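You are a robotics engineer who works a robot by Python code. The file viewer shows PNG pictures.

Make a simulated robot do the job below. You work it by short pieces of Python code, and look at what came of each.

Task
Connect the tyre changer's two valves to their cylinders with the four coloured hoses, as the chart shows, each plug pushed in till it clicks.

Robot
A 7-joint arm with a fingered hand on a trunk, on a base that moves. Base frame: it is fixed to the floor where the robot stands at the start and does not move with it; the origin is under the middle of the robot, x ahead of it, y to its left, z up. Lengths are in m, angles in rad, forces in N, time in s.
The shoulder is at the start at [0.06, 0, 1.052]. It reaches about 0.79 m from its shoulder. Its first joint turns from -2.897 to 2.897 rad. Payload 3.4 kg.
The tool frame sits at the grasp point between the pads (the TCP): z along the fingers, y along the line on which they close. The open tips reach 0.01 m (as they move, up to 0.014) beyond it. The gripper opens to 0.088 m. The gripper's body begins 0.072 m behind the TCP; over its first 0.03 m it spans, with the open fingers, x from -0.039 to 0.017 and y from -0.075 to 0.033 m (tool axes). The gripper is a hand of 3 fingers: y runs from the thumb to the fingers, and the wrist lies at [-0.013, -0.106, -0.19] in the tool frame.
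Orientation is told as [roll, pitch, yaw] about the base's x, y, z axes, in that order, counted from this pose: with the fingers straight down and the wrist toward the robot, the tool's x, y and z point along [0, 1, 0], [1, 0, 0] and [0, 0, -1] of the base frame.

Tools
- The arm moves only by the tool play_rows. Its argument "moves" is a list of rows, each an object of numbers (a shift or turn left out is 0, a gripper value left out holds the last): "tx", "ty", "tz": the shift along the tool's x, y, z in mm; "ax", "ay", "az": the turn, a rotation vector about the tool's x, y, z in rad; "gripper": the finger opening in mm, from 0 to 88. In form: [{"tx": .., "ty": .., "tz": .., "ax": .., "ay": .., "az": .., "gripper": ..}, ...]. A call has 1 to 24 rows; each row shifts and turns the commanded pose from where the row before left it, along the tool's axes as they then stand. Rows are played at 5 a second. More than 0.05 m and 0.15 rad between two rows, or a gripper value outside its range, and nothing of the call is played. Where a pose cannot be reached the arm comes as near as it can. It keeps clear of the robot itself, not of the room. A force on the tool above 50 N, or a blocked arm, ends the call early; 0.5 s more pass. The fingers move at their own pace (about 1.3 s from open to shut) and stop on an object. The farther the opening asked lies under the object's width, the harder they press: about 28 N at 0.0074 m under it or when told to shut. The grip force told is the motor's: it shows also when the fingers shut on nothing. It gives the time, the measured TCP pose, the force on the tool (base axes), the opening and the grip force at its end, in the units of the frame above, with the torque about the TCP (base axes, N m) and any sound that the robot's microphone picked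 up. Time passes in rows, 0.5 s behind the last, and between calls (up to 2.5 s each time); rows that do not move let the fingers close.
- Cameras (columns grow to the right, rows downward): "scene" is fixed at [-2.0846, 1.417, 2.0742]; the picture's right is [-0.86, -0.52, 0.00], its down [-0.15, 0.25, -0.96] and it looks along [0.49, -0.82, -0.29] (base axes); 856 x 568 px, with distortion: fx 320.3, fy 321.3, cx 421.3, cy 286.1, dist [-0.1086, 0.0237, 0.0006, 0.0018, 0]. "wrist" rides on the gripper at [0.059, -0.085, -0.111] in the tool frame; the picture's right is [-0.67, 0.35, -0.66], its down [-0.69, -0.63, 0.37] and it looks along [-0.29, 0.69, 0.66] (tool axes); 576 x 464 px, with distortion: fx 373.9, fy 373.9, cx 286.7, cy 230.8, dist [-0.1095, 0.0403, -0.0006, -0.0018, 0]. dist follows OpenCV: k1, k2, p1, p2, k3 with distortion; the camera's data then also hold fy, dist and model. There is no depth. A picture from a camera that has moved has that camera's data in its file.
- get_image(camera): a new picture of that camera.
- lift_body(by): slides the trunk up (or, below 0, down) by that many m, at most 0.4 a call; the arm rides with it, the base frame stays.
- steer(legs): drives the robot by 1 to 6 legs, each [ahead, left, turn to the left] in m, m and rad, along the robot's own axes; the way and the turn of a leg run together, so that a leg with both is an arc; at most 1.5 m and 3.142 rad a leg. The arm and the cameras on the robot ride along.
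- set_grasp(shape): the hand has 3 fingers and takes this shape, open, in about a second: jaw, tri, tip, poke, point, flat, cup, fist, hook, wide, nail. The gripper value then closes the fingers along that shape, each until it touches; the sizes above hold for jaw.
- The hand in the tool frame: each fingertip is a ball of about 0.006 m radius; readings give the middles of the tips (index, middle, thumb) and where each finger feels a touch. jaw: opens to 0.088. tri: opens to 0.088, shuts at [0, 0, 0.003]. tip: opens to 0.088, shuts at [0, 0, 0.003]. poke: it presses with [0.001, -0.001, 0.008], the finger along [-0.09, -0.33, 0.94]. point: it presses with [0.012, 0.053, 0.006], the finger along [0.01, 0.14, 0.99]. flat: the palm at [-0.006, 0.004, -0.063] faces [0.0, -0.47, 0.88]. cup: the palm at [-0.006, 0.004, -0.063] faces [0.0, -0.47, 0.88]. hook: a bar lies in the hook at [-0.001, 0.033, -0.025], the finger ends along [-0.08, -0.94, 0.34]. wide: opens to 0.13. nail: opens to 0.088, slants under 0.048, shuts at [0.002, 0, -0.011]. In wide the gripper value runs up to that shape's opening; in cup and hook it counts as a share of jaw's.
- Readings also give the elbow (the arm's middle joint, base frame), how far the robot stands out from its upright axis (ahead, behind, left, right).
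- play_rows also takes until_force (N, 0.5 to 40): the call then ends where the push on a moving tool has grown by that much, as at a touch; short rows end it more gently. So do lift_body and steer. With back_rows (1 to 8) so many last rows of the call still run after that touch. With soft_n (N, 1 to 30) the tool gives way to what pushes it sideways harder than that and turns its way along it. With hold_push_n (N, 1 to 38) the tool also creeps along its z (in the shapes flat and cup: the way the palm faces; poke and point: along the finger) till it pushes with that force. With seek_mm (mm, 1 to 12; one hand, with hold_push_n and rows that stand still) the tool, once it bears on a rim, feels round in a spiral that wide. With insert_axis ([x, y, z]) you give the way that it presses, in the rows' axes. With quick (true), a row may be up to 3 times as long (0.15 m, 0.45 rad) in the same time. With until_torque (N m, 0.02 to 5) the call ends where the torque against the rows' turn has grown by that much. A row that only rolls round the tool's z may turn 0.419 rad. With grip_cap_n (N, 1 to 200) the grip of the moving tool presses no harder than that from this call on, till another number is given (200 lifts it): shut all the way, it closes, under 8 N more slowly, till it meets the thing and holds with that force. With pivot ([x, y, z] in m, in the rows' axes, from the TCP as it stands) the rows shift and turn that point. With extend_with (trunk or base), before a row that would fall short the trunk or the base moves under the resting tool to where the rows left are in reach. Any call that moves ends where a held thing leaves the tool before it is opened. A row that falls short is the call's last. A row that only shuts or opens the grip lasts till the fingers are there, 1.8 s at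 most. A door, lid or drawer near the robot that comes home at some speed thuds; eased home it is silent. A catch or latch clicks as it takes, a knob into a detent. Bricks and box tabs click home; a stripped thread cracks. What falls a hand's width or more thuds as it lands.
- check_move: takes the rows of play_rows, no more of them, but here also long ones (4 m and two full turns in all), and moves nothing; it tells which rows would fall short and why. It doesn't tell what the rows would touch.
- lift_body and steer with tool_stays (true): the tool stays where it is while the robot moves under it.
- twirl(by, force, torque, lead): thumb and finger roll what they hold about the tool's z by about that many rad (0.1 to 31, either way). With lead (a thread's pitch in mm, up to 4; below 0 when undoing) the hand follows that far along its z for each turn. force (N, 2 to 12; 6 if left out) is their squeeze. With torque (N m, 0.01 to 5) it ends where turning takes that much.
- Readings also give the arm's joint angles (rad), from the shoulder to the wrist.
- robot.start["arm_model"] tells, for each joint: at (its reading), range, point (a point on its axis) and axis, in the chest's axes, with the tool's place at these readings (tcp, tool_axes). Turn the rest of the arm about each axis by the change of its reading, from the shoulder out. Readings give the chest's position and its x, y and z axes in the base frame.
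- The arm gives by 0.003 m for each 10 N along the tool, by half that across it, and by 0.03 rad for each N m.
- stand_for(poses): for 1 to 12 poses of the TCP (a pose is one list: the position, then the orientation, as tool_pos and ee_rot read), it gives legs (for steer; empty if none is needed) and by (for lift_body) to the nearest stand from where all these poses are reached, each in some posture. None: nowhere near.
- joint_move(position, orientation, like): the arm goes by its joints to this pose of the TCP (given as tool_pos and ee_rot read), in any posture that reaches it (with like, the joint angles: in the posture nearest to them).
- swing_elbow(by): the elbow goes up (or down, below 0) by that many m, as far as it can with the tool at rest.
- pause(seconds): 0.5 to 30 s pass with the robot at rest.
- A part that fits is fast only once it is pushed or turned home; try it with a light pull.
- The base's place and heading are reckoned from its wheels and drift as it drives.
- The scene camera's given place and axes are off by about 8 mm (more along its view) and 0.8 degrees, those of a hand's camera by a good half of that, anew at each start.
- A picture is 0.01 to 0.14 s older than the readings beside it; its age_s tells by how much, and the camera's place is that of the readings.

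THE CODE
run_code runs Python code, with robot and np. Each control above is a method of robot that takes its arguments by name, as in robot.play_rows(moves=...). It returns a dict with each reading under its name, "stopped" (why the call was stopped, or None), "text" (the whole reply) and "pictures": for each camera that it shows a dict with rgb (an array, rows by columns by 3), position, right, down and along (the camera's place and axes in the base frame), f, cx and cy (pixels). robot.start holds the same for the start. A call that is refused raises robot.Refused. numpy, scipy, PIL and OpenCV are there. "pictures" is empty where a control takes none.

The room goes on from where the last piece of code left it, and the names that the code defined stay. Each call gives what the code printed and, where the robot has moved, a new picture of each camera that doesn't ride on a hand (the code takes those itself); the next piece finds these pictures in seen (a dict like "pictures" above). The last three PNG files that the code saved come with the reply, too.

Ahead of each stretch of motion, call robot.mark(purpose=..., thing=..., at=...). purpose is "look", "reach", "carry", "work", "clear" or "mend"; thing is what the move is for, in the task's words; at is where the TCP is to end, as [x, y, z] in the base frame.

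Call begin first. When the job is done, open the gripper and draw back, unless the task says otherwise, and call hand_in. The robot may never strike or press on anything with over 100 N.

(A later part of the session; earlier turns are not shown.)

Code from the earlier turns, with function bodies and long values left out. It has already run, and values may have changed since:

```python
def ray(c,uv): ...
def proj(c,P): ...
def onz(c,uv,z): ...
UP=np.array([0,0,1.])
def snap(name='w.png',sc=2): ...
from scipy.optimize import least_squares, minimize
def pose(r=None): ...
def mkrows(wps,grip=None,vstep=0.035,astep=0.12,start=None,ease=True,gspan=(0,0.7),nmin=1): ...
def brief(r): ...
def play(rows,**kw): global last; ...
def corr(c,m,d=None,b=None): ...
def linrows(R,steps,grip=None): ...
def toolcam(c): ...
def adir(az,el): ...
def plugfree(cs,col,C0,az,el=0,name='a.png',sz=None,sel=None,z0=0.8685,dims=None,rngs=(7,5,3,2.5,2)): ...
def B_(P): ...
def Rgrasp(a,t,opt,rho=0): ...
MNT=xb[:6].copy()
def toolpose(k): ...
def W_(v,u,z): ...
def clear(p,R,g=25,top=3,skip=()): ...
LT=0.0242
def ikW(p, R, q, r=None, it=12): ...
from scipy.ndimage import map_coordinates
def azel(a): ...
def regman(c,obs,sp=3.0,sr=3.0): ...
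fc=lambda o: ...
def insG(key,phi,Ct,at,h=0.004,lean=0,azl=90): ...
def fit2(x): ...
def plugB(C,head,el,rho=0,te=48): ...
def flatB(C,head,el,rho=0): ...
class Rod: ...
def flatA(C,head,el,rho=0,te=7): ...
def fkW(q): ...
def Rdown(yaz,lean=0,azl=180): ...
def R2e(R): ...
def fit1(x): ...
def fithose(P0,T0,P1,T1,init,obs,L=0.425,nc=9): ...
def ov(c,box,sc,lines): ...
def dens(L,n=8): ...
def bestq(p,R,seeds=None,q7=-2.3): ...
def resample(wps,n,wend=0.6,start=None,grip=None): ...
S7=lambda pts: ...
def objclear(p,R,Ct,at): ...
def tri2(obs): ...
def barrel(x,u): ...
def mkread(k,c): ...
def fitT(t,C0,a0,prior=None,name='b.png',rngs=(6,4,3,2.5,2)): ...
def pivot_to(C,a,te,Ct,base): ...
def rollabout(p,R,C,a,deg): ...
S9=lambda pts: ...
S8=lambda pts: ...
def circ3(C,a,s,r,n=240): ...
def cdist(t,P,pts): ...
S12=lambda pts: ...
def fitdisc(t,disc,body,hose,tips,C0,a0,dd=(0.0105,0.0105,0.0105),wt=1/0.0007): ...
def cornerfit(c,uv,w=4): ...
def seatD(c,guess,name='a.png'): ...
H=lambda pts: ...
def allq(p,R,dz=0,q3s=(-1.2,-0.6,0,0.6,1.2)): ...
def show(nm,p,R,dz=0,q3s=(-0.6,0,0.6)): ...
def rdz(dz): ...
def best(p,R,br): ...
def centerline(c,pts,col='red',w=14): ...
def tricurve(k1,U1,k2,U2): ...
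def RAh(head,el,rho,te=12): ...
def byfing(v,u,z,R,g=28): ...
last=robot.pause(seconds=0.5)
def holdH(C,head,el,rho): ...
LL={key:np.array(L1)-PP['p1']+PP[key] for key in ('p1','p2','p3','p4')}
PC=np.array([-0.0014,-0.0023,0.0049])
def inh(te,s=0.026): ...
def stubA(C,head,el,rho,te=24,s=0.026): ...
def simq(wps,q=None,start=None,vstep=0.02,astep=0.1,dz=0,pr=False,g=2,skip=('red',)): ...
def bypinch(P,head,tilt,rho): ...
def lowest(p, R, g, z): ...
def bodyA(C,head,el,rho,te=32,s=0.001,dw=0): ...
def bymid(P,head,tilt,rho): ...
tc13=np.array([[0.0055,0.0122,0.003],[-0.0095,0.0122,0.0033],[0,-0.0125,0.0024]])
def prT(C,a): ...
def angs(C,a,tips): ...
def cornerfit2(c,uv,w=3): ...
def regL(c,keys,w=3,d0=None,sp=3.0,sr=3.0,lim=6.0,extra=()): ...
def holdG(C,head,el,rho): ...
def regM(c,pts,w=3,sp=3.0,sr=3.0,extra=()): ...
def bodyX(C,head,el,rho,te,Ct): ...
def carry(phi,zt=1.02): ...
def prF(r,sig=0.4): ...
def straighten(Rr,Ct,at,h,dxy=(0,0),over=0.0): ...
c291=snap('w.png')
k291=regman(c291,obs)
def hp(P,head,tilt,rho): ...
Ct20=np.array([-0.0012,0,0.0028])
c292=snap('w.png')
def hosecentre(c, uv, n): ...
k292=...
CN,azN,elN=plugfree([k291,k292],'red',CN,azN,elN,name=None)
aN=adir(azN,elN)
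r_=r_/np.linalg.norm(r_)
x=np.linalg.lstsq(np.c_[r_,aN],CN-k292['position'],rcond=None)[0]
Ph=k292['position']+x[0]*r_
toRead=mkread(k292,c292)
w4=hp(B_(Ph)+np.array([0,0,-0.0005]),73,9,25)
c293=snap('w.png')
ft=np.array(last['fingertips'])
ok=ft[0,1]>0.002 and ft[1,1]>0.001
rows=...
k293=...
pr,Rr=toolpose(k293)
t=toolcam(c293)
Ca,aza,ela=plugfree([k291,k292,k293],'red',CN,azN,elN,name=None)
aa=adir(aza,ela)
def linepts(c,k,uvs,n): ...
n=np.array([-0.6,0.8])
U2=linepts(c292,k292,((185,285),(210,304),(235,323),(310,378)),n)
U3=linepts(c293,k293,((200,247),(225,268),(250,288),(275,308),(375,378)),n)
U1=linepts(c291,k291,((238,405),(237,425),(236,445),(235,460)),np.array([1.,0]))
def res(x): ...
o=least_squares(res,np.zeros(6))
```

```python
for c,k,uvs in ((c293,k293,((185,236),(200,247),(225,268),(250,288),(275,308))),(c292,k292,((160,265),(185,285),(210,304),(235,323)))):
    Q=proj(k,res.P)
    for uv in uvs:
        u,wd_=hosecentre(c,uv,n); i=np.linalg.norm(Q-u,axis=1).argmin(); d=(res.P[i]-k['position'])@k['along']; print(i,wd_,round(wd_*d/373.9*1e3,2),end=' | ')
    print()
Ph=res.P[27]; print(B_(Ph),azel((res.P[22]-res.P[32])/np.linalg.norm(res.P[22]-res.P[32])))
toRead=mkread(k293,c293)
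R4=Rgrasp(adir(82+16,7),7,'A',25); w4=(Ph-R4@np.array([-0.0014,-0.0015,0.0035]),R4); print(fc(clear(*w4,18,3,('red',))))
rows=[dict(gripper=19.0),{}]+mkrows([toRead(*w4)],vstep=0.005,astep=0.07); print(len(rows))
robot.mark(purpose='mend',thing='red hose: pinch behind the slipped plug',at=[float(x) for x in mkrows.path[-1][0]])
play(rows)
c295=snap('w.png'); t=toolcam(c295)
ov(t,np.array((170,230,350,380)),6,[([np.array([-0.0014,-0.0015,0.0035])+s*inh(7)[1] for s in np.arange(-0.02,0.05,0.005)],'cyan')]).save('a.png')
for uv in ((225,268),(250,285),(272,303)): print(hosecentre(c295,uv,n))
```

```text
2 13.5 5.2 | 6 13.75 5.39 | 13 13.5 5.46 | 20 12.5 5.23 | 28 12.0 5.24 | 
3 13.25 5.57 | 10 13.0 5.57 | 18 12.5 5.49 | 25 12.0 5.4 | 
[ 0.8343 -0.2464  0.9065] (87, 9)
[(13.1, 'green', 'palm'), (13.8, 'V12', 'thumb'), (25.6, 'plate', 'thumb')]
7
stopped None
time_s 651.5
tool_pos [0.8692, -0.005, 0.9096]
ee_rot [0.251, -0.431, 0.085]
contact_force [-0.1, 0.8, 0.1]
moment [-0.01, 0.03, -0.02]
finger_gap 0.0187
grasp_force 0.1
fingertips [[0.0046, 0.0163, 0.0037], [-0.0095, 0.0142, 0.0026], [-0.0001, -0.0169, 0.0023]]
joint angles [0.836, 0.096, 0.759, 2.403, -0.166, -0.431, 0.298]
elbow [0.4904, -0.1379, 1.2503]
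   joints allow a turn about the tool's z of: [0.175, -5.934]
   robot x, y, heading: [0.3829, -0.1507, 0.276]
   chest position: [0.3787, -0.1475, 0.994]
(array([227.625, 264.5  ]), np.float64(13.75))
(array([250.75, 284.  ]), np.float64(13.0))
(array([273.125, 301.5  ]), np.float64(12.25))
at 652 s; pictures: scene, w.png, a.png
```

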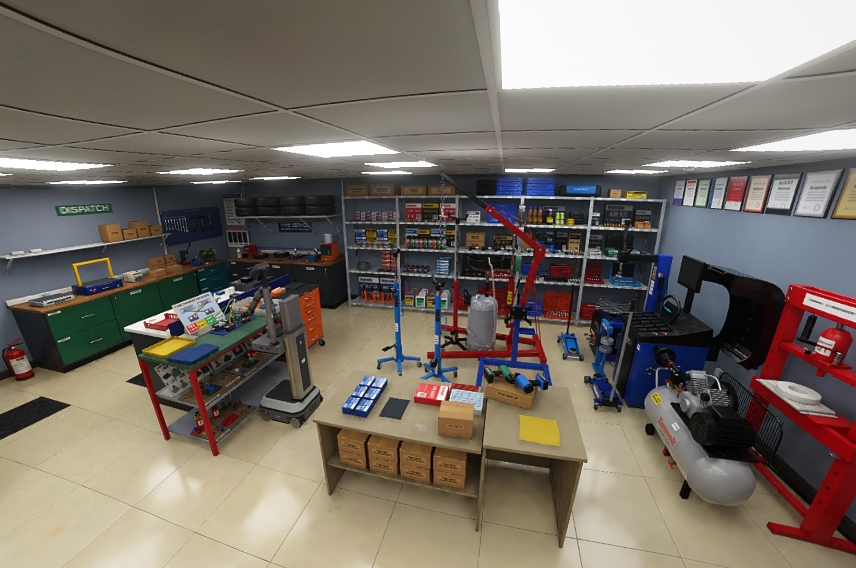

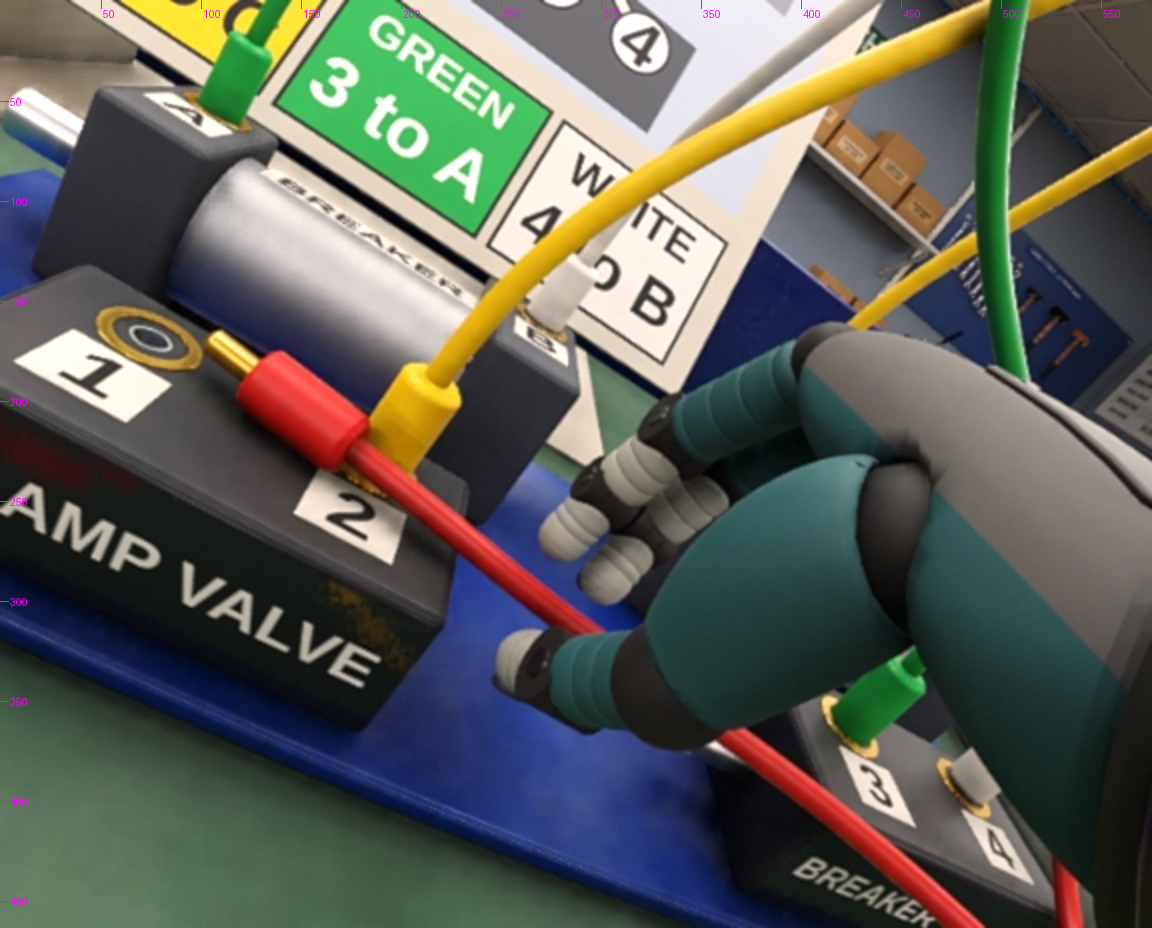

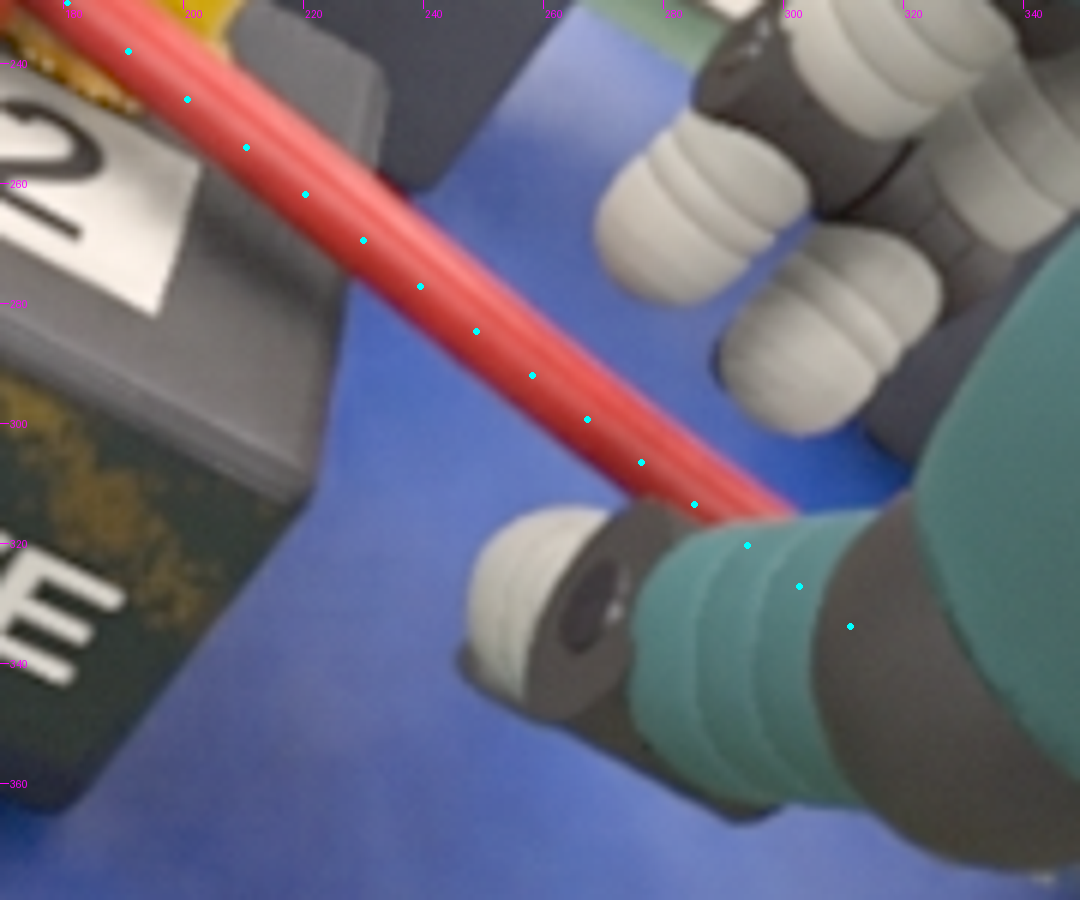

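```python
k295=regM(c295,{('p1',0):(14,361),('p1',1):(72,329),('p1',2):(174,382),('p1',3):(127,421),('p2',0):(293,513),('p2',2):(407,513),('p2',3):(392,563)})
def hedge(c,uv,n):
    rgb=c['rgb'].astype(float); s=np.arange(-12,12.01,0.1); tt=np.array([n[1],-n[0]]); V=0
    for d in np.arange(-3,3.1,1):
        P=np.array(uv)+d*tt+np.outer(s,n); V=V+np.array([map_coordinates(rgb[...,j],[P[:,1],P[:,0]],order=3) for j in range(3)])/7
    ch=V[0]/(V.sum(0)+1); G=np.linalg.norm(np.gradient(V,axis=1),axis=0); mid=int(np.mean(np.where(ch>0.5)[0]))
    i0=mid-90+G[mid-90:mid-45].argmax(); i1=mid+45+G[mid+45:mid+90].argmax()
    return np.array(uv)+n*(s[i0]+s[i1])/2,s[i1]-s[i0]
U2=[hedge(c292,uv,n) for uv in ((160.5,264.3),(185,285),(210,304),(235,323),(312,375))]
U3=[hedge(c293,uv,n) for uv in ((185,236),(200,247),(225,268),(250,288),(275,308),(375,378))]
U5=[hedge(c295,uv,n) for uv in ((190,235),(205,247),(227.6,264.5),(250.7,284),(273,301.5),(385,383))]
U1=[hedge(c291,uv,np.array([1.,0])) for uv in ((238,405),(237,425),(236,445),(235,458))]
def res(x):
    s=np.linspace(0.015,0.135,121); z=np.maximum(s-0.037,0)/0.05; ll=np.cross(UP,aa)
    P=Ca-np.outer(s,aa)+np.outer(x[6]+x[0]*s/0.05+x[1]*z**2+x[2]*z**3,ll)*1e-3+np.outer(x[7]+x[3]*s/0.05+x[4]*z**2+x[5]*z**3,UP)*1e-3; res.P=P; o=[]; res.D=[]
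    for k,U in ((k291,U1),(k292,U2),(k293,U3),(k295,U5)):
        Q=proj(k,P); A=Q[:-1]; D=Q[1:]-A
        for u,w_ in U:
            w=np.clip(((u-A)*D).sum(1)/(D*D).sum(1),0,1); e=A+w[:,None]*D-u; i=np.linalg.norm(e,axis=1).argmin(); o.append((e[i,0]*D[i,1]-e[i,1]*D[i,0])/np.linalg.norm(D[i])/0.4)
            d=P[i]-k['position']; dd=d/np.linalg.norm(d); T=P[i+1]-P[i]; T/=np.linalg.norm(T); nn=np.cross(T,dd); nn/=np.linalg.norm(nn); pw=proj(k,np.array([P[i]+nn*1e-3,P[i]-nn*1e-3])); sc_=abs((pw[0]-pw[1])@np.array([D[i,1],-D[i,0]]))/np.linalg.norm(D[i])/2
            res.D.append((i,round(w_/sc_,2)))
    return np.r_[o,x[0]/2,x[3]/2,x[2]/2,x[5]/2,x[6]/0.5,x[7]/0.5]
o=least_squares(res,np.zeros(8)); res(o.x); print(o.x.round(2),o.fun.round(1)); print(res.D)
pr,Rr=toolpose(k295)
for i in (22,40,50,60): print(B_(res.P[i]),(Rr.T@(res.P[i]-pr)*1e3).round(1))
```

```text
d [-1.2 -0.1 -0.5  0.7 -0.2  0.5] res [-0.2  0.1 -0.  -0.6  0.3 -0.1  0.2  0.5  0.3  0.1 -0.6 -0.5 -0.   0.4] tool-read [ 0.9 -0.7  0.6]
[-0.29 -4.35 -0.81 -1.94  0.69 -1.39 -0.35  0.29] [-0.1 -0.8  0.1  1.4  0.3 -3.  -0.4  1.4  0.4  1.3  2.2  0.1  2.5  4.4  2.5  0.5  0.1 -4.8 -2.5 -1.6 -3.6 -0.1 -1.  -0.4 -0.7 -0.7  0.6]
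[(np.int64(6), np.float64(5.82)), (np.int64(18), np.float64(5.93)), (np.int64(30), np.float64(6.04)), (np.int64(38), np.float64(5.82)), (np.int64(5), np.float64(5.89)), (np.int64(19), np.float64(5.18)), (np.int64(32), np.float64(5.96)), (np.int64(46), np.float64(5.85)), (np.int64(91), np.float64(5.85)), (np.int64(3), np.float64(5.96)), (np.int64(11), np.float64(6.4)), (np.int64(24), np.float64(6.01)), (np.int64(37), np.float64(5.87)), (np.int64(51), np.float64(5.81)), (np.int64(119), np.float64(6.76)), (np.int64(4), np.float64(6.0)), (np.int64(11), np.float64(6.38)), (np.int64(23), np.float64(5.24)), (np.int64(34), np.float64(5.88)), (np.int64(46), np.float64(5.85)), (np.int64(112), np.float64(6.63))]
[ 0.8371 -0.2175  0.911 ] [27.1 -2.7  4.8]
[ 0.832  -0.2348  0.9102] [ 9.8 -4.5  0.3]
[ 0.8298 -0.2446  0.9098] [-0.  -5.  -1.9]
[ 0.828  -0.2545  0.9092] [-10.   -5.1  -3.9]
at 652 s; pictures: none, as the robot has not moved
```

```python
play([dict(ty=-1.5,tz=-2.0,gripper=16.0),{},dict(gripper=0.0),{},{},{}],grip_cap_n=6)
c296=snap('w.png'); t=toolcam(c296)
ov(t,np.array((170,230,350,380)),6,[([np.array([-0.0014,-0.0022,0.004])+s*inh(7)[1] for s in np.arange(-0.02,0.05,0.005)],'cyan')]).save('a.png')
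```

```text
stopped None
time_s 653.9
tool_pos [0.8662, -0.0058, 0.9102]
ee_rot [0.251, -0.433, 0.087]
contact_force [0.4, 0.5, 0.6]
moment [0.0, -0.02, 0.0]
finger_gap 0.0
grasp_force 6.4
fingertips [[0.0051, 0.0044, 0.0042], [-0.0111, 0.0033, 0.005], [0.0003, -0.0101, 0.0047]]
joint angles [0.841, 0.082, 0.761, 2.412, -0.18, -0.433, 0.318]
elbow [0.4871, -0.1349, 1.2516]
   mean force: [-0.12, 0.44, 0.22]
   joints allow a turn about the tool's z of: [0.175, -5.934]
   robot x, y, heading: [0.3829, -0.1507, 0.276]
   chest position: [0.3787, -0.1474, 0.9939]
at 654 s; pictures: scene, w.png, a.png
```

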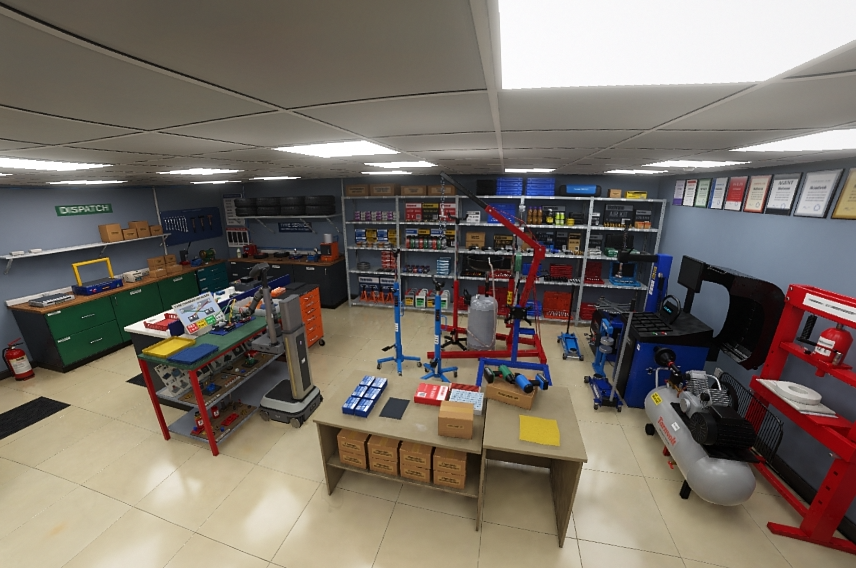

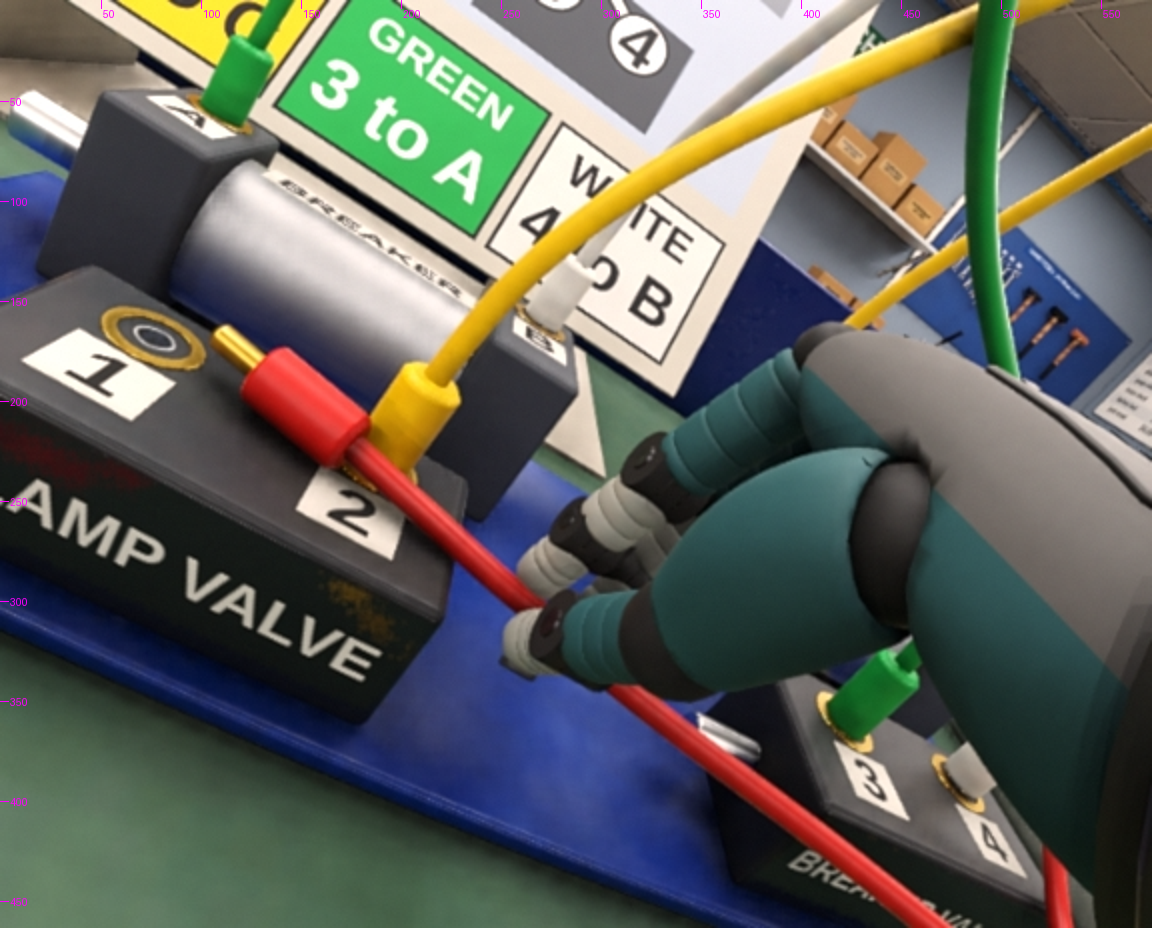

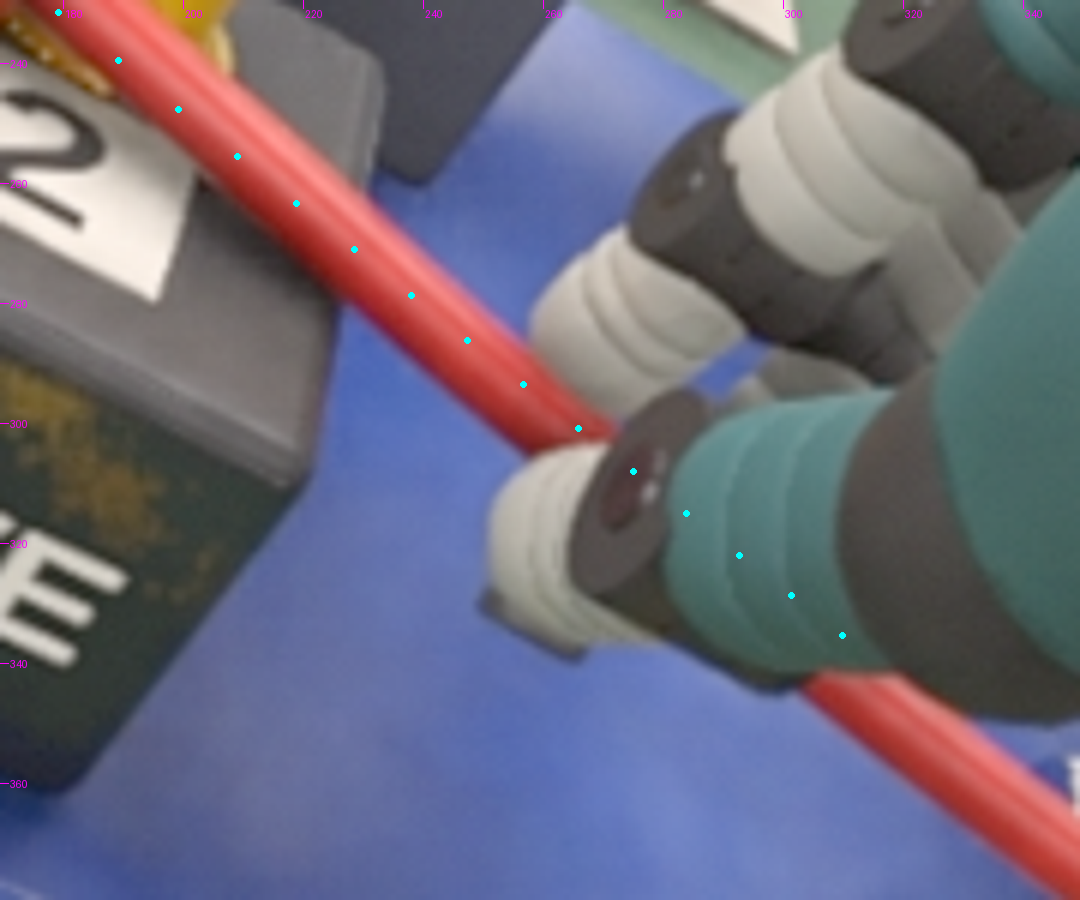

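```python
toRead=mkread(k295,c295); pr,Rr=pose(); off=toolpose(k295)[0]-pose(c295['r'])[0]; pr=pr+off
Pp=pr+Rr@PC; print(B_(Pp),np.linalg.norm(Pp-Ca))
def hq_(P,head,el,rho,te=7):
    R=Rgrasp(adir(head+16,el),te,'A',rho); return W_(*P)-R@PC,R
sP=np.linalg.norm(Pp-Ca); Tg=np.array([0.8248,-0.2265]); hd=80
Pe=Tg-sP*np.array([np.cos(np.radians(hd)),np.sin(np.radians(hd))]); print(Pe)
ws=[hq_((0.8225,-0.2465,0.9095),82,5,25),hq_((0.8155,-0.267,0.9105),81,3,24),hq_((Pe[0],Pe[1],0.9108),80,1,23)]
simq(ws,start=(pr,Rr),vstep=0.01,astep=0.06); print(min(clear(p_,R_,3,1,('red',))[0] for p_,R_ in mkrows.path))
rows=mkrows([toRead(*w) for w in ws],vstep=0.01,astep=0.06); print(len(rows))
robot.mark(purpose='mend',thing='red hose: slipped plug drawn to the valve corner for a new grip',at=[float(x) for x in mkrows.path[-1][0]])
play(rows)
c297=snap('w.png')
```

```text
[ 0.832  -0.2452  0.9052] 0.06539837920292393
[ 0.81344369 -0.29090483]
 n 8 min|q6| 0.35 maxdq 0.05 err 0.0 [ 0.9  -0.03  0.7   2.44 -0.42 -0.35  0.49]
(np.float64(14.2), 'V12', 'thumb')
8
stopped None
time_s 655.9
tool_pos [0.8612, -0.0558, 0.9165]
ee_rot [0.149, -0.4, 0.091]
contact_force [0.8, 0.8, 0.6]
moment [0.0, -0.02, 0.0]
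finger_gap 0.0
grasp_force 5.5
fingertips [[0.0051, 0.0044, 0.0042], [-0.0111, 0.0033, 0.005], [0.0003, -0.0101, 0.0047]]
joint angles [0.892, -0.03, 0.688, 2.435, -0.426, -0.349, 0.503]
elbow [0.4663, -0.1216, 1.2565]
   joints allow a turn about the tool's z of: [0.0, -5.934]
   robot x, y, heading: [0.3829, -0.1507, 0.276]
   chest position: [0.3786, -0.1475, 0.994]
at 656 s; pictures: scene, w.png
```

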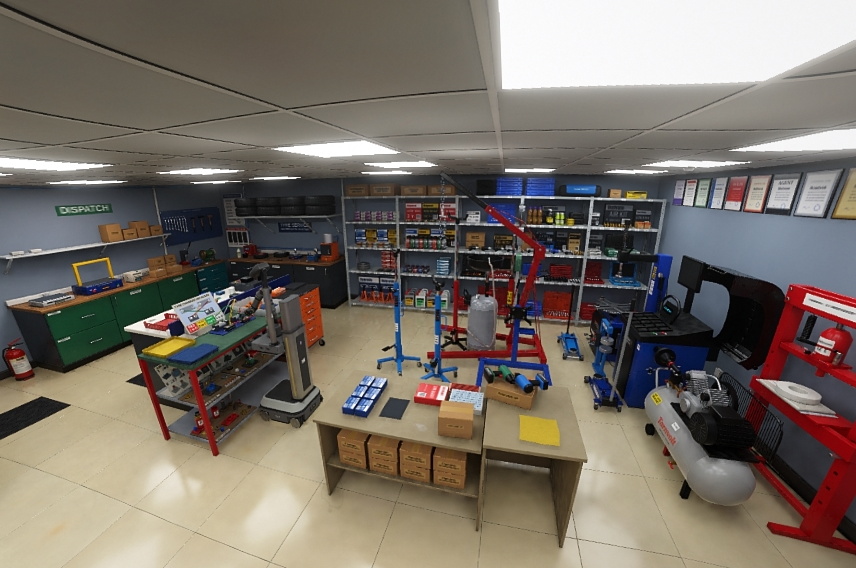

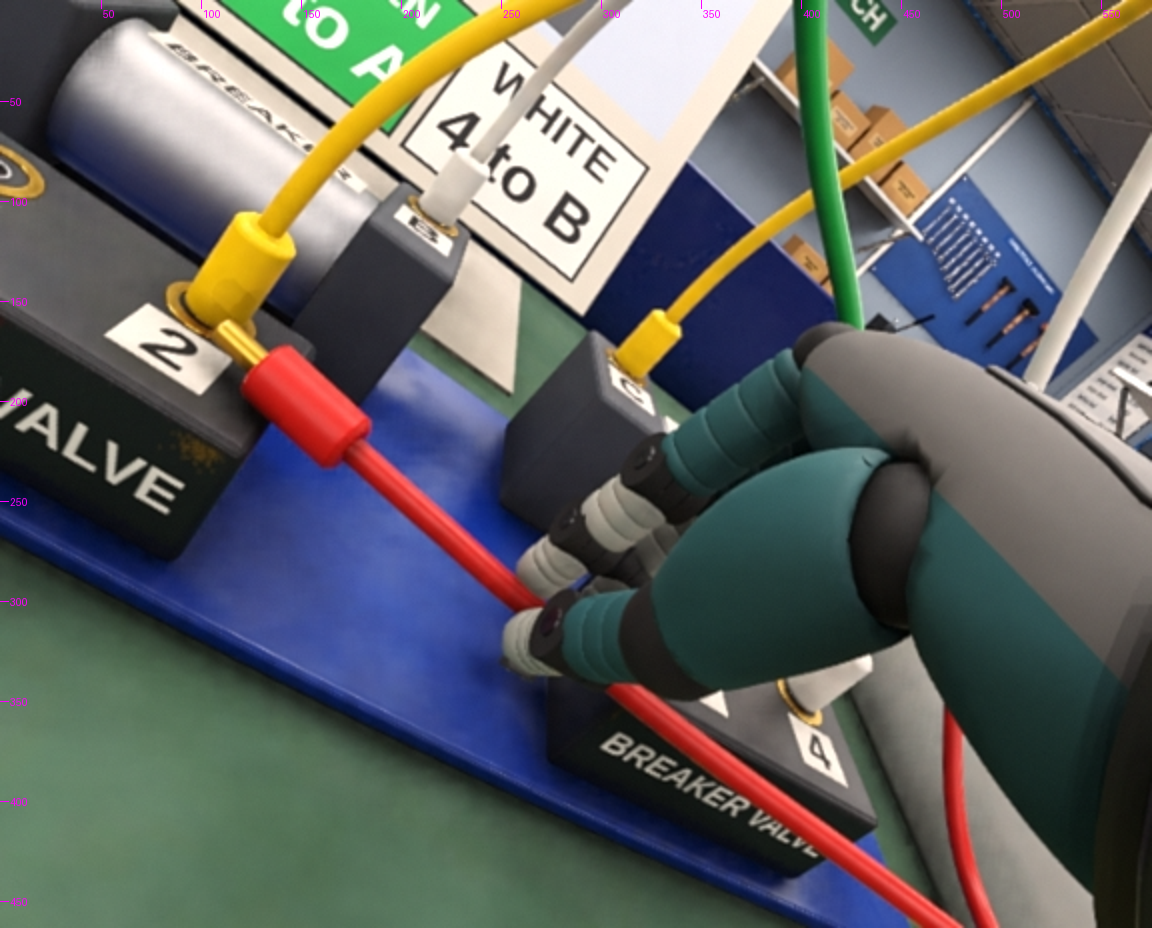

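```python
k297=regM(c297,{('p2',0):(105,335),('p2',1):(150,303),('p2',3):(201,394),('p4',0):(822,774),('p4',3):(848,787)} if False else {('p2',0):(105,335),('p2',1):(150,303),('p2',3):(201,394)})
print((proj(k297,LL['p4'])*2).round(0).tolist())
obs=[(LL['p2'][i],cornerfit(c297,proj(k297,LL['p2'][i]),3),0.5) for i in (0,1,3)]+[(LL['p4'][i],cornerfit(c297,proj(k297,LL['p4'][i]),3),0.7) for i in (0,2,3)]
k297=regman(c297,obs)
pr,Rr=toolpose(k297)
Ct_,at_=fitT(toolcam(c297),np.array([0.064,-0.001,0.012]),inh(7)[1],name='b.png'); print(B_(pr+Rr@Ct_),azel(Rr@at_))
Ct0,at0=fitT(toolcam(c296),Ct_,at_,name=None)
print((Ct_-at_*(Ct_-PC)@at_*0)*1e3,'axis at pinch',((Ct_-at_*((Ct_-PC)@at_))*1e3).round(1))
```

```text
d [-0.9 -0.8 -1.6 -0.   0.3  0.1] res [ 0.3 -0.1 -0.3 -0.1 -0.1  0.3] tool-read [0.8 0.8 1. ]
[[805.0, 762.0], [787.0, 712.0], [829.0, 737.0], [848.0, 787.0]]
d [-1.2 -0.9 -1.4  0.1  0.5  0.1] res [ 0.5 -0.2 -0.4 -0.1 -0.2  0.2  0.4  0.4 -0.6 -0.4  0.2  0.1] tool-read [0.5 0.8 1.2]
C [62.3  2.7 15.1] a [0.961 0.15  0.233] te 13.7 err 0.227
[ 0.8295 -0.2284  0.9136] (69, -1)
C [62.2  3.3 15.9] a [0.959 0.115 0.258] te 15.0 err 0.23
[62.27314005  2.71922932 15.08067505] axis at pinch [ 0.5 -6.9  0.1]
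at 656 s; pictures: b.png
```

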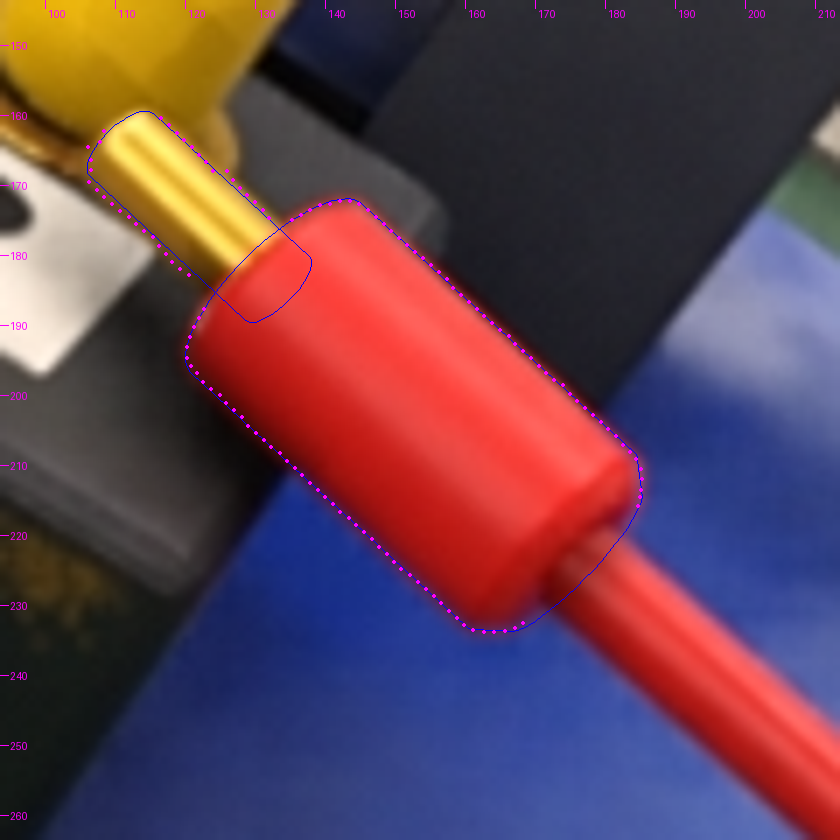

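```python
p,R=pose()
d=W_(-0.0042,-0.0006,-0.0028)
rows=linrows(R,[d*0.5,d*0.5])+[{},dict(gripper=8.0),dict(gripper=15.0),dict(gripper=21.0)]
robot.mark(purpose='mend',thing='red hose: plug nose set on the valve corner',at=[float(x) for x in p+d])
play(rows)
c298=snap('w.png')
```

```text
stopped None
time_s 658.2
tool_pos [0.8573, -0.056, 0.9124]
ee_rot [0.149, -0.4, 0.091]
contact_force [-0.7, -0.1, -0.3]
moment [0.01, -0.03, -0.03]
finger_gap 0.0213
grasp_force 0.1
fingertips [[0.0049, 0.0173, 0.0028], [-0.0092, 0.0156, 0.0025], [-0.0009, -0.0145, 0.0022]]
joint angles [0.894, -0.031, 0.684, 2.452, -0.421, -0.363, 0.494]
elbow [0.4635, -0.1245, 1.2553]
   mean force: [0.05, 0.14, -0.01]
   joints allow a turn about the tool's z of: [0.0, -5.934]
   robot x, y, heading: [0.3829, -0.1507, 0.276]
   chest position: [0.3786, -0.1475, 0.994]
at 658 s; pictures: scene, w.png
```

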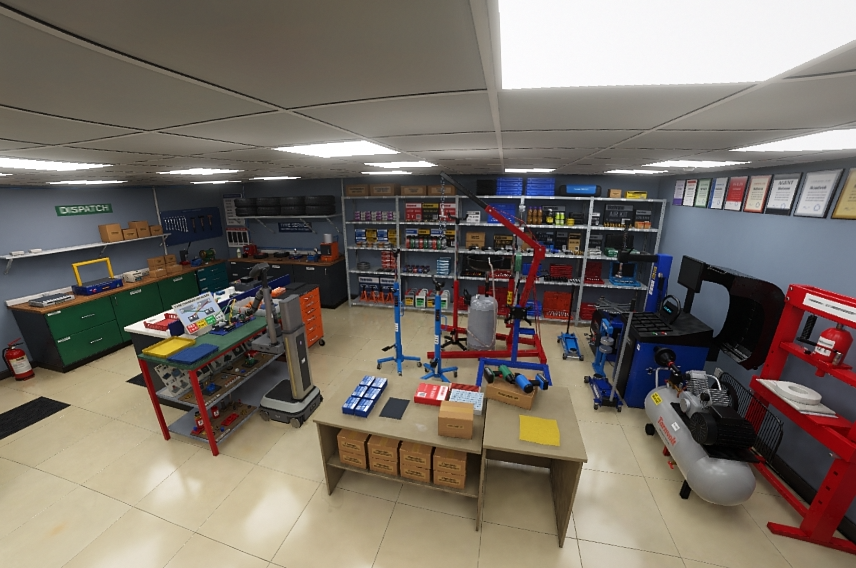

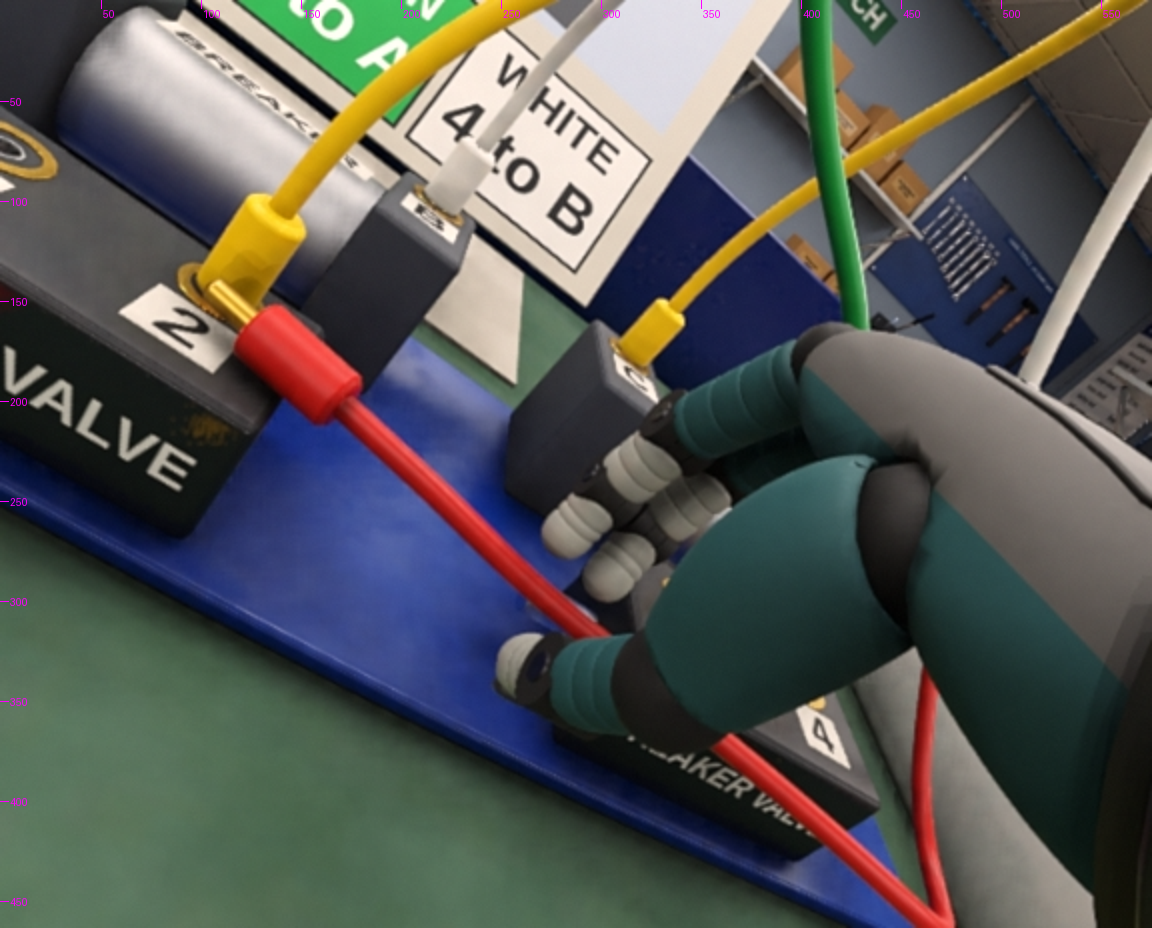

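```python
def regP(c,keys,kprev,cprev,w=3,lim=4):
    # start from the last registration's correction
    k=corr(c,MNT,regP.d); obs=[]
    for key,idx in keys:
        for i in idx:
            u0=proj(k,LL[key][i]); u=cornerfit2(c,u0,w)
            if u is not None and np.linalg.norm(u-u0)<lim: obs.append((LL[key][i],u,0.6))
            else: print('skip',key,i,u0.round(1),u)
    return regman(c,obs)
k298=regM(c298,{('p2',0):(119,313),('p2',1):(162,283),('p2',3):(215,373),('p4',0):(808,742),('p4',3):(851,770)})
pr,Rr=toolpose(k298)
C0=onz(k298,(149,182),0.9116); print(B_(C0))
for sz in (None,0.0006):
    CN,azN,elN=plugfree(k298,'red',C0,84,3,sz=sz,z0=0.9114); aN=adir(azN,elN); print(B_(CN),azN-16,elN,B_(CN+LT*aN))
a22=np.array([np.cos(np.radians(22)),0,np.sin(np.radians(22))])
for rho in (0,6,12):
    w6=bodyX(B_(CN),azN-16+3,elN,rho,22,Ct20); print(rho,fc(clear(*w6,20,4,('red',))),fc(clear(*w6,13,2,('red',))),B_(w6[0]+w6[1]@tc13[2])); simq([w6],start=(pr,Rr),vstep=0.01)
```

```text
d [-1.2 -0.9  0.2  1.1  0.3 -1.6] res [ 0.6  0.4 -0.2 -0.3 -0.3 -0.3 -0.3 -0.3  0.3  0.6] tool-read [ 0.5 -0.6  1.9]
[ 0.8359 -0.2224  0.9116]
plug [0.8623 0.0152 0.9129] az 84.7 el -2.6 err 0.19 []
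[ 0.8331 -0.223   0.9129] 68.66799476128872 -2.5989294449628404 [ 0.8419 -0.2005  0.9119]
plug [0.8634 0.0156 0.9123] az 87.0 el -1.2 err 0.266 []
[ 0.8343 -0.223   0.9123] 71.00787276002046 -1.2121786602310824 [ 0.8422 -0.2001  0.9118]
0 [(-2.1, 'green', 'palm'), (2.3, 'V12', 'thumb'), (9.8, 'y2plug', 'index'), (17.7, 'yellow', 'index')] [(-2.1, 'green', 'palm'), (2.3, 'V12', 'thumb')] [ 0.8226 -0.2186  0.9131]
 n 10 min|q6| 0.1 maxdq 0.6 err 2.0 [ 0.47  0.11  0.42  2.12 -2.64 -0.23  3.  ]
6 [(0.6, 'V12', 'thumb'), (3.3, 'green', 'palm'), (9.8, 'y2plug', 'index'), (16.7, 'yellow', 'index')] [(0.9, 'V12', 'thumb'), (3.3, 'green', 'palm')] [ 0.8225 -0.2186  0.9118]
 n 10 min|q6| 0.08 maxdq 0.46 err 0.0 [ 0.74  0.09  0.69  2.21 -2.14 -0.1   2.49]
12 [(-1.1, 'V12', 'thumb'), (8.7, 'green', 'palm'), (9.7, 'y2plug', 'index'), (15.8, 'yellow', 'index')] [(-0.5, 'V12', 'thumb'), (8.7, 'green', 'palm')] [ 0.8226 -0.2187  0.9105]
 n 10 min|q6| 0.13 maxdq 0.06 err 0.0 [ 0.83  0.07  0.79  2.29 -0.59 -0.13  0.93]
at 658 s; pictures: a.png
```

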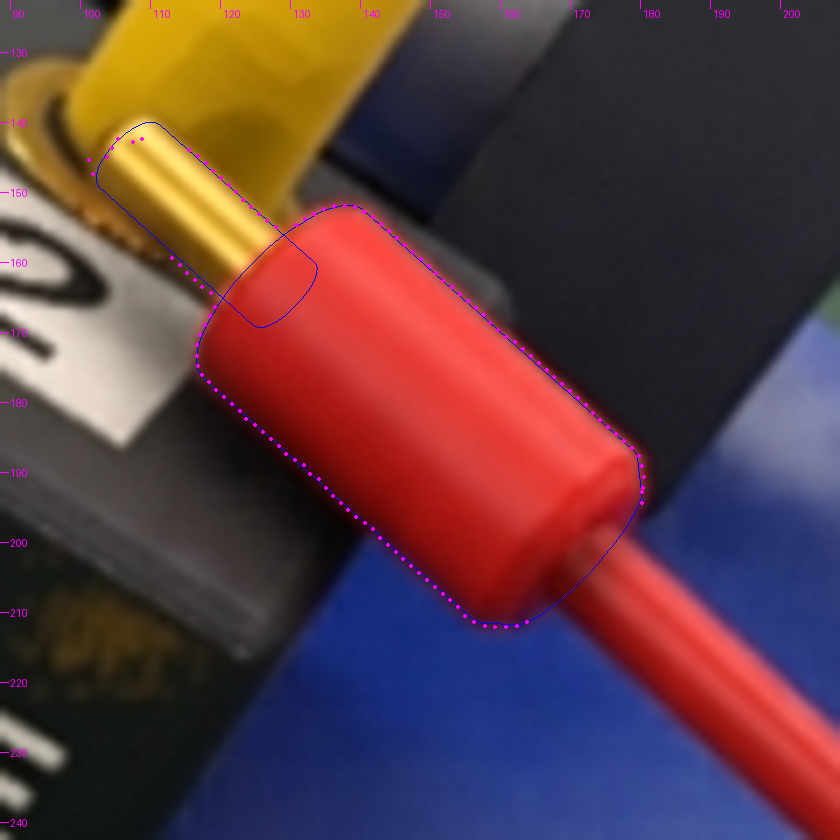

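```python
CNb=np.array([0.834,-0.223,0.9121])
for dz in (0,0.06,0.12,0.18):
    q=np.array(last['joint angles'])
    for z in np.linspace(0,dz,8): q=ikW(pr,Rr,q,r=rdz(z),it=15)[0]
    for rho in (5,8):
        w6=bodyX(CNb+[0,0,0.0007],73,0,rho,22,Ct20)
        print('dz',dz,'rho',rho,end=''); q1=simq([w6],q=q,start=(pr,Rr),vstep=0.01,dz=dz)
    for phi in (110,125,140):
        m1=bodyX((0.820,-0.220,0.932),80,-8,16,22,Ct20); m2=bodyX((0.822,-0.178,0.962),90,-52,(phi-90)*0.6+8,22,Ct20)
        h1=insG('p1',phi,Ct20,a22,h=0.012); h2=insG('p1',phi,Ct20,a22,h=-0.012)
        print('    phi',phi,end=''); q2=simq([m1,m2,h1,h2],q=q1,start=w6,dz=dz)
```

```text
dz 0 rho 5 n 10 min|q6| 0.09 maxdq 0.48 err 0.0 [ 0.72  0.09  0.67  2.21 -2.18 -0.11  2.56]
dz 0 rho 8 n 10 min|q6| 0.06 maxdq 0.23 err 0.0 [ 1.02  0.1   0.99  2.25 -1.36 -0.06  1.71]
    phi 110 n 21 min|q6| 0.01 maxdq 0.34 err 0.4 [ 0.04  0.64  0.78  1.92 -1.93  1.39  0.96]
    phi 125 n 21 min|q6| 0.03 maxdq 0.12 err 0.0 [ 1.39 -1.27  1.67  2.14 -0.95 -0.09  0.97]
    phi 140 n 22 min|q6| 0.06 maxdq 0.13 err 0.0 [ 1.39 -1.38  1.6   2.3  -0.47 -0.53  0.46]
dz 0.06 rho 5 n 10 min|q6| 0.13 maxdq 0.05 err 0.0 [ 0.75  0.3   0.72  2.25  0.05 -0.13  0.22]
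dz 0.06 rho 8 n 10 min|q6| 0.21 maxdq 0.04 err 0.0 [ 0.76  0.3   0.73  2.28  0.05 -0.21  0.21]
    phi 110 n 21 min|q6| 0.21 maxdq 0.32 err 0.0 [-0.18  0.73  0.52  1.9   1.2  -1.34 -2.01]
    phi 125 n 21 min|q6| 0.21 maxdq 0.22 err 0.0 [-0.02  0.64  0.59  2.12  0.91 -1.2  -1.93]
    phi 140 n 22 min|q6| 0.21 maxdq 0.14 err 0.0 [ 0.14  0.55  0.61  2.28  0.54 -1.05 -1.82]
dz 0.12 rho 5 n 10 min|q6| 0.32 maxdq 0.05 err 0.0 [ 0.69  0.52  0.66  2.24  0.16 -0.32  0.  ]
dz 0.12 rho 8 n 10 min|q6| 0.41 maxdq 0.04 err 0.0 [ 0.7   0.54  0.67  2.27  0.13 -0.41  0.01]
    phi 110 n 21 min|q6| 0.41 maxdq 0.18 err 0.0 [-0.35  0.87  0.31  1.84  1.19 -1.29 -1.86]
    phi 125 n 21 min|q6| 0.41 maxdq 0.13 err 0.0 [-0.23  0.79  0.35  2.06  0.86 -1.22 -1.76]
    phi 140 n 22 min|q6| 0.41 maxdq 0.11 err 0.0 [-0.08  0.73  0.36  2.21  0.46 -1.15 -1.66]
dz 0.18 rho 5 n 10 min|q6| 0.48 maxdq 0.05 err 0.0 [ 0.68  0.77  0.62  2.19  0.13 -0.48 -0.1 ]
dz 0.18 rho 8 n 10 min|q6| 0.57 maxdq 0.04 err 0.0 [ 0.69  0.79  0.62  2.21  0.09 -0.57 -0.1 ]
    phi 110 n 21 min|q6| 0.57 maxdq 0.12 err 0.0 [-0.39  1.07  0.26  1.73  1.14 -1.31 -1.77]
    phi 125 n 21 min|q6| 0.57 maxdq 0.11 err 0.0 [-0.29  1.    0.28  1.95  0.79 -1.27 -1.66]
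    phi 140 n 22 min|q6| 0.57 maxdq 0.1 err 0.0 [-0.16  0.95  0.26  2.1   0.4  -1.24 -1.58]
at 658 s; pictures: none, as the robot has not moved
```

```python
robot.mark(purpose='reach',thing='red hose: second plug',at=[float(x) for x in pose()[0]])
p0_=pose()[0]
last=robot.lift_body(by=0.10,tool_stays=True); brief(last); print((pose()[0]-p0_)*1e3)
c299=snap('w.png')
```

```text
stopped None
time_s 660.2
tool_pos [0.857, -0.0562, 0.9121]
ee_rot [0.149, -0.4, 0.091]
contact_force [1.0, 0.6, 1.0]
moment [0.02, -0.04, 0.01]
finger_gap 0.0219
grasp_force 0.1
fingertips [[0.0049, 0.0173, 0.0028], [-0.0092, 0.0156, 0.0025], [-0.0013, -0.0172, 0.002]]
joint angles [0.803, 0.426, 0.595, 2.454, -0.082, -0.695, -0.08]
elbow [0.5628, -0.181, 1.3201]
   robot x, y, heading: [0.3829, -0.1507, 0.276]
   chest position: [0.3779, -0.1468, 1.0934]
[-0.3 -0.2 -0.3]
at 660 s; pictures: scene, w.png
```

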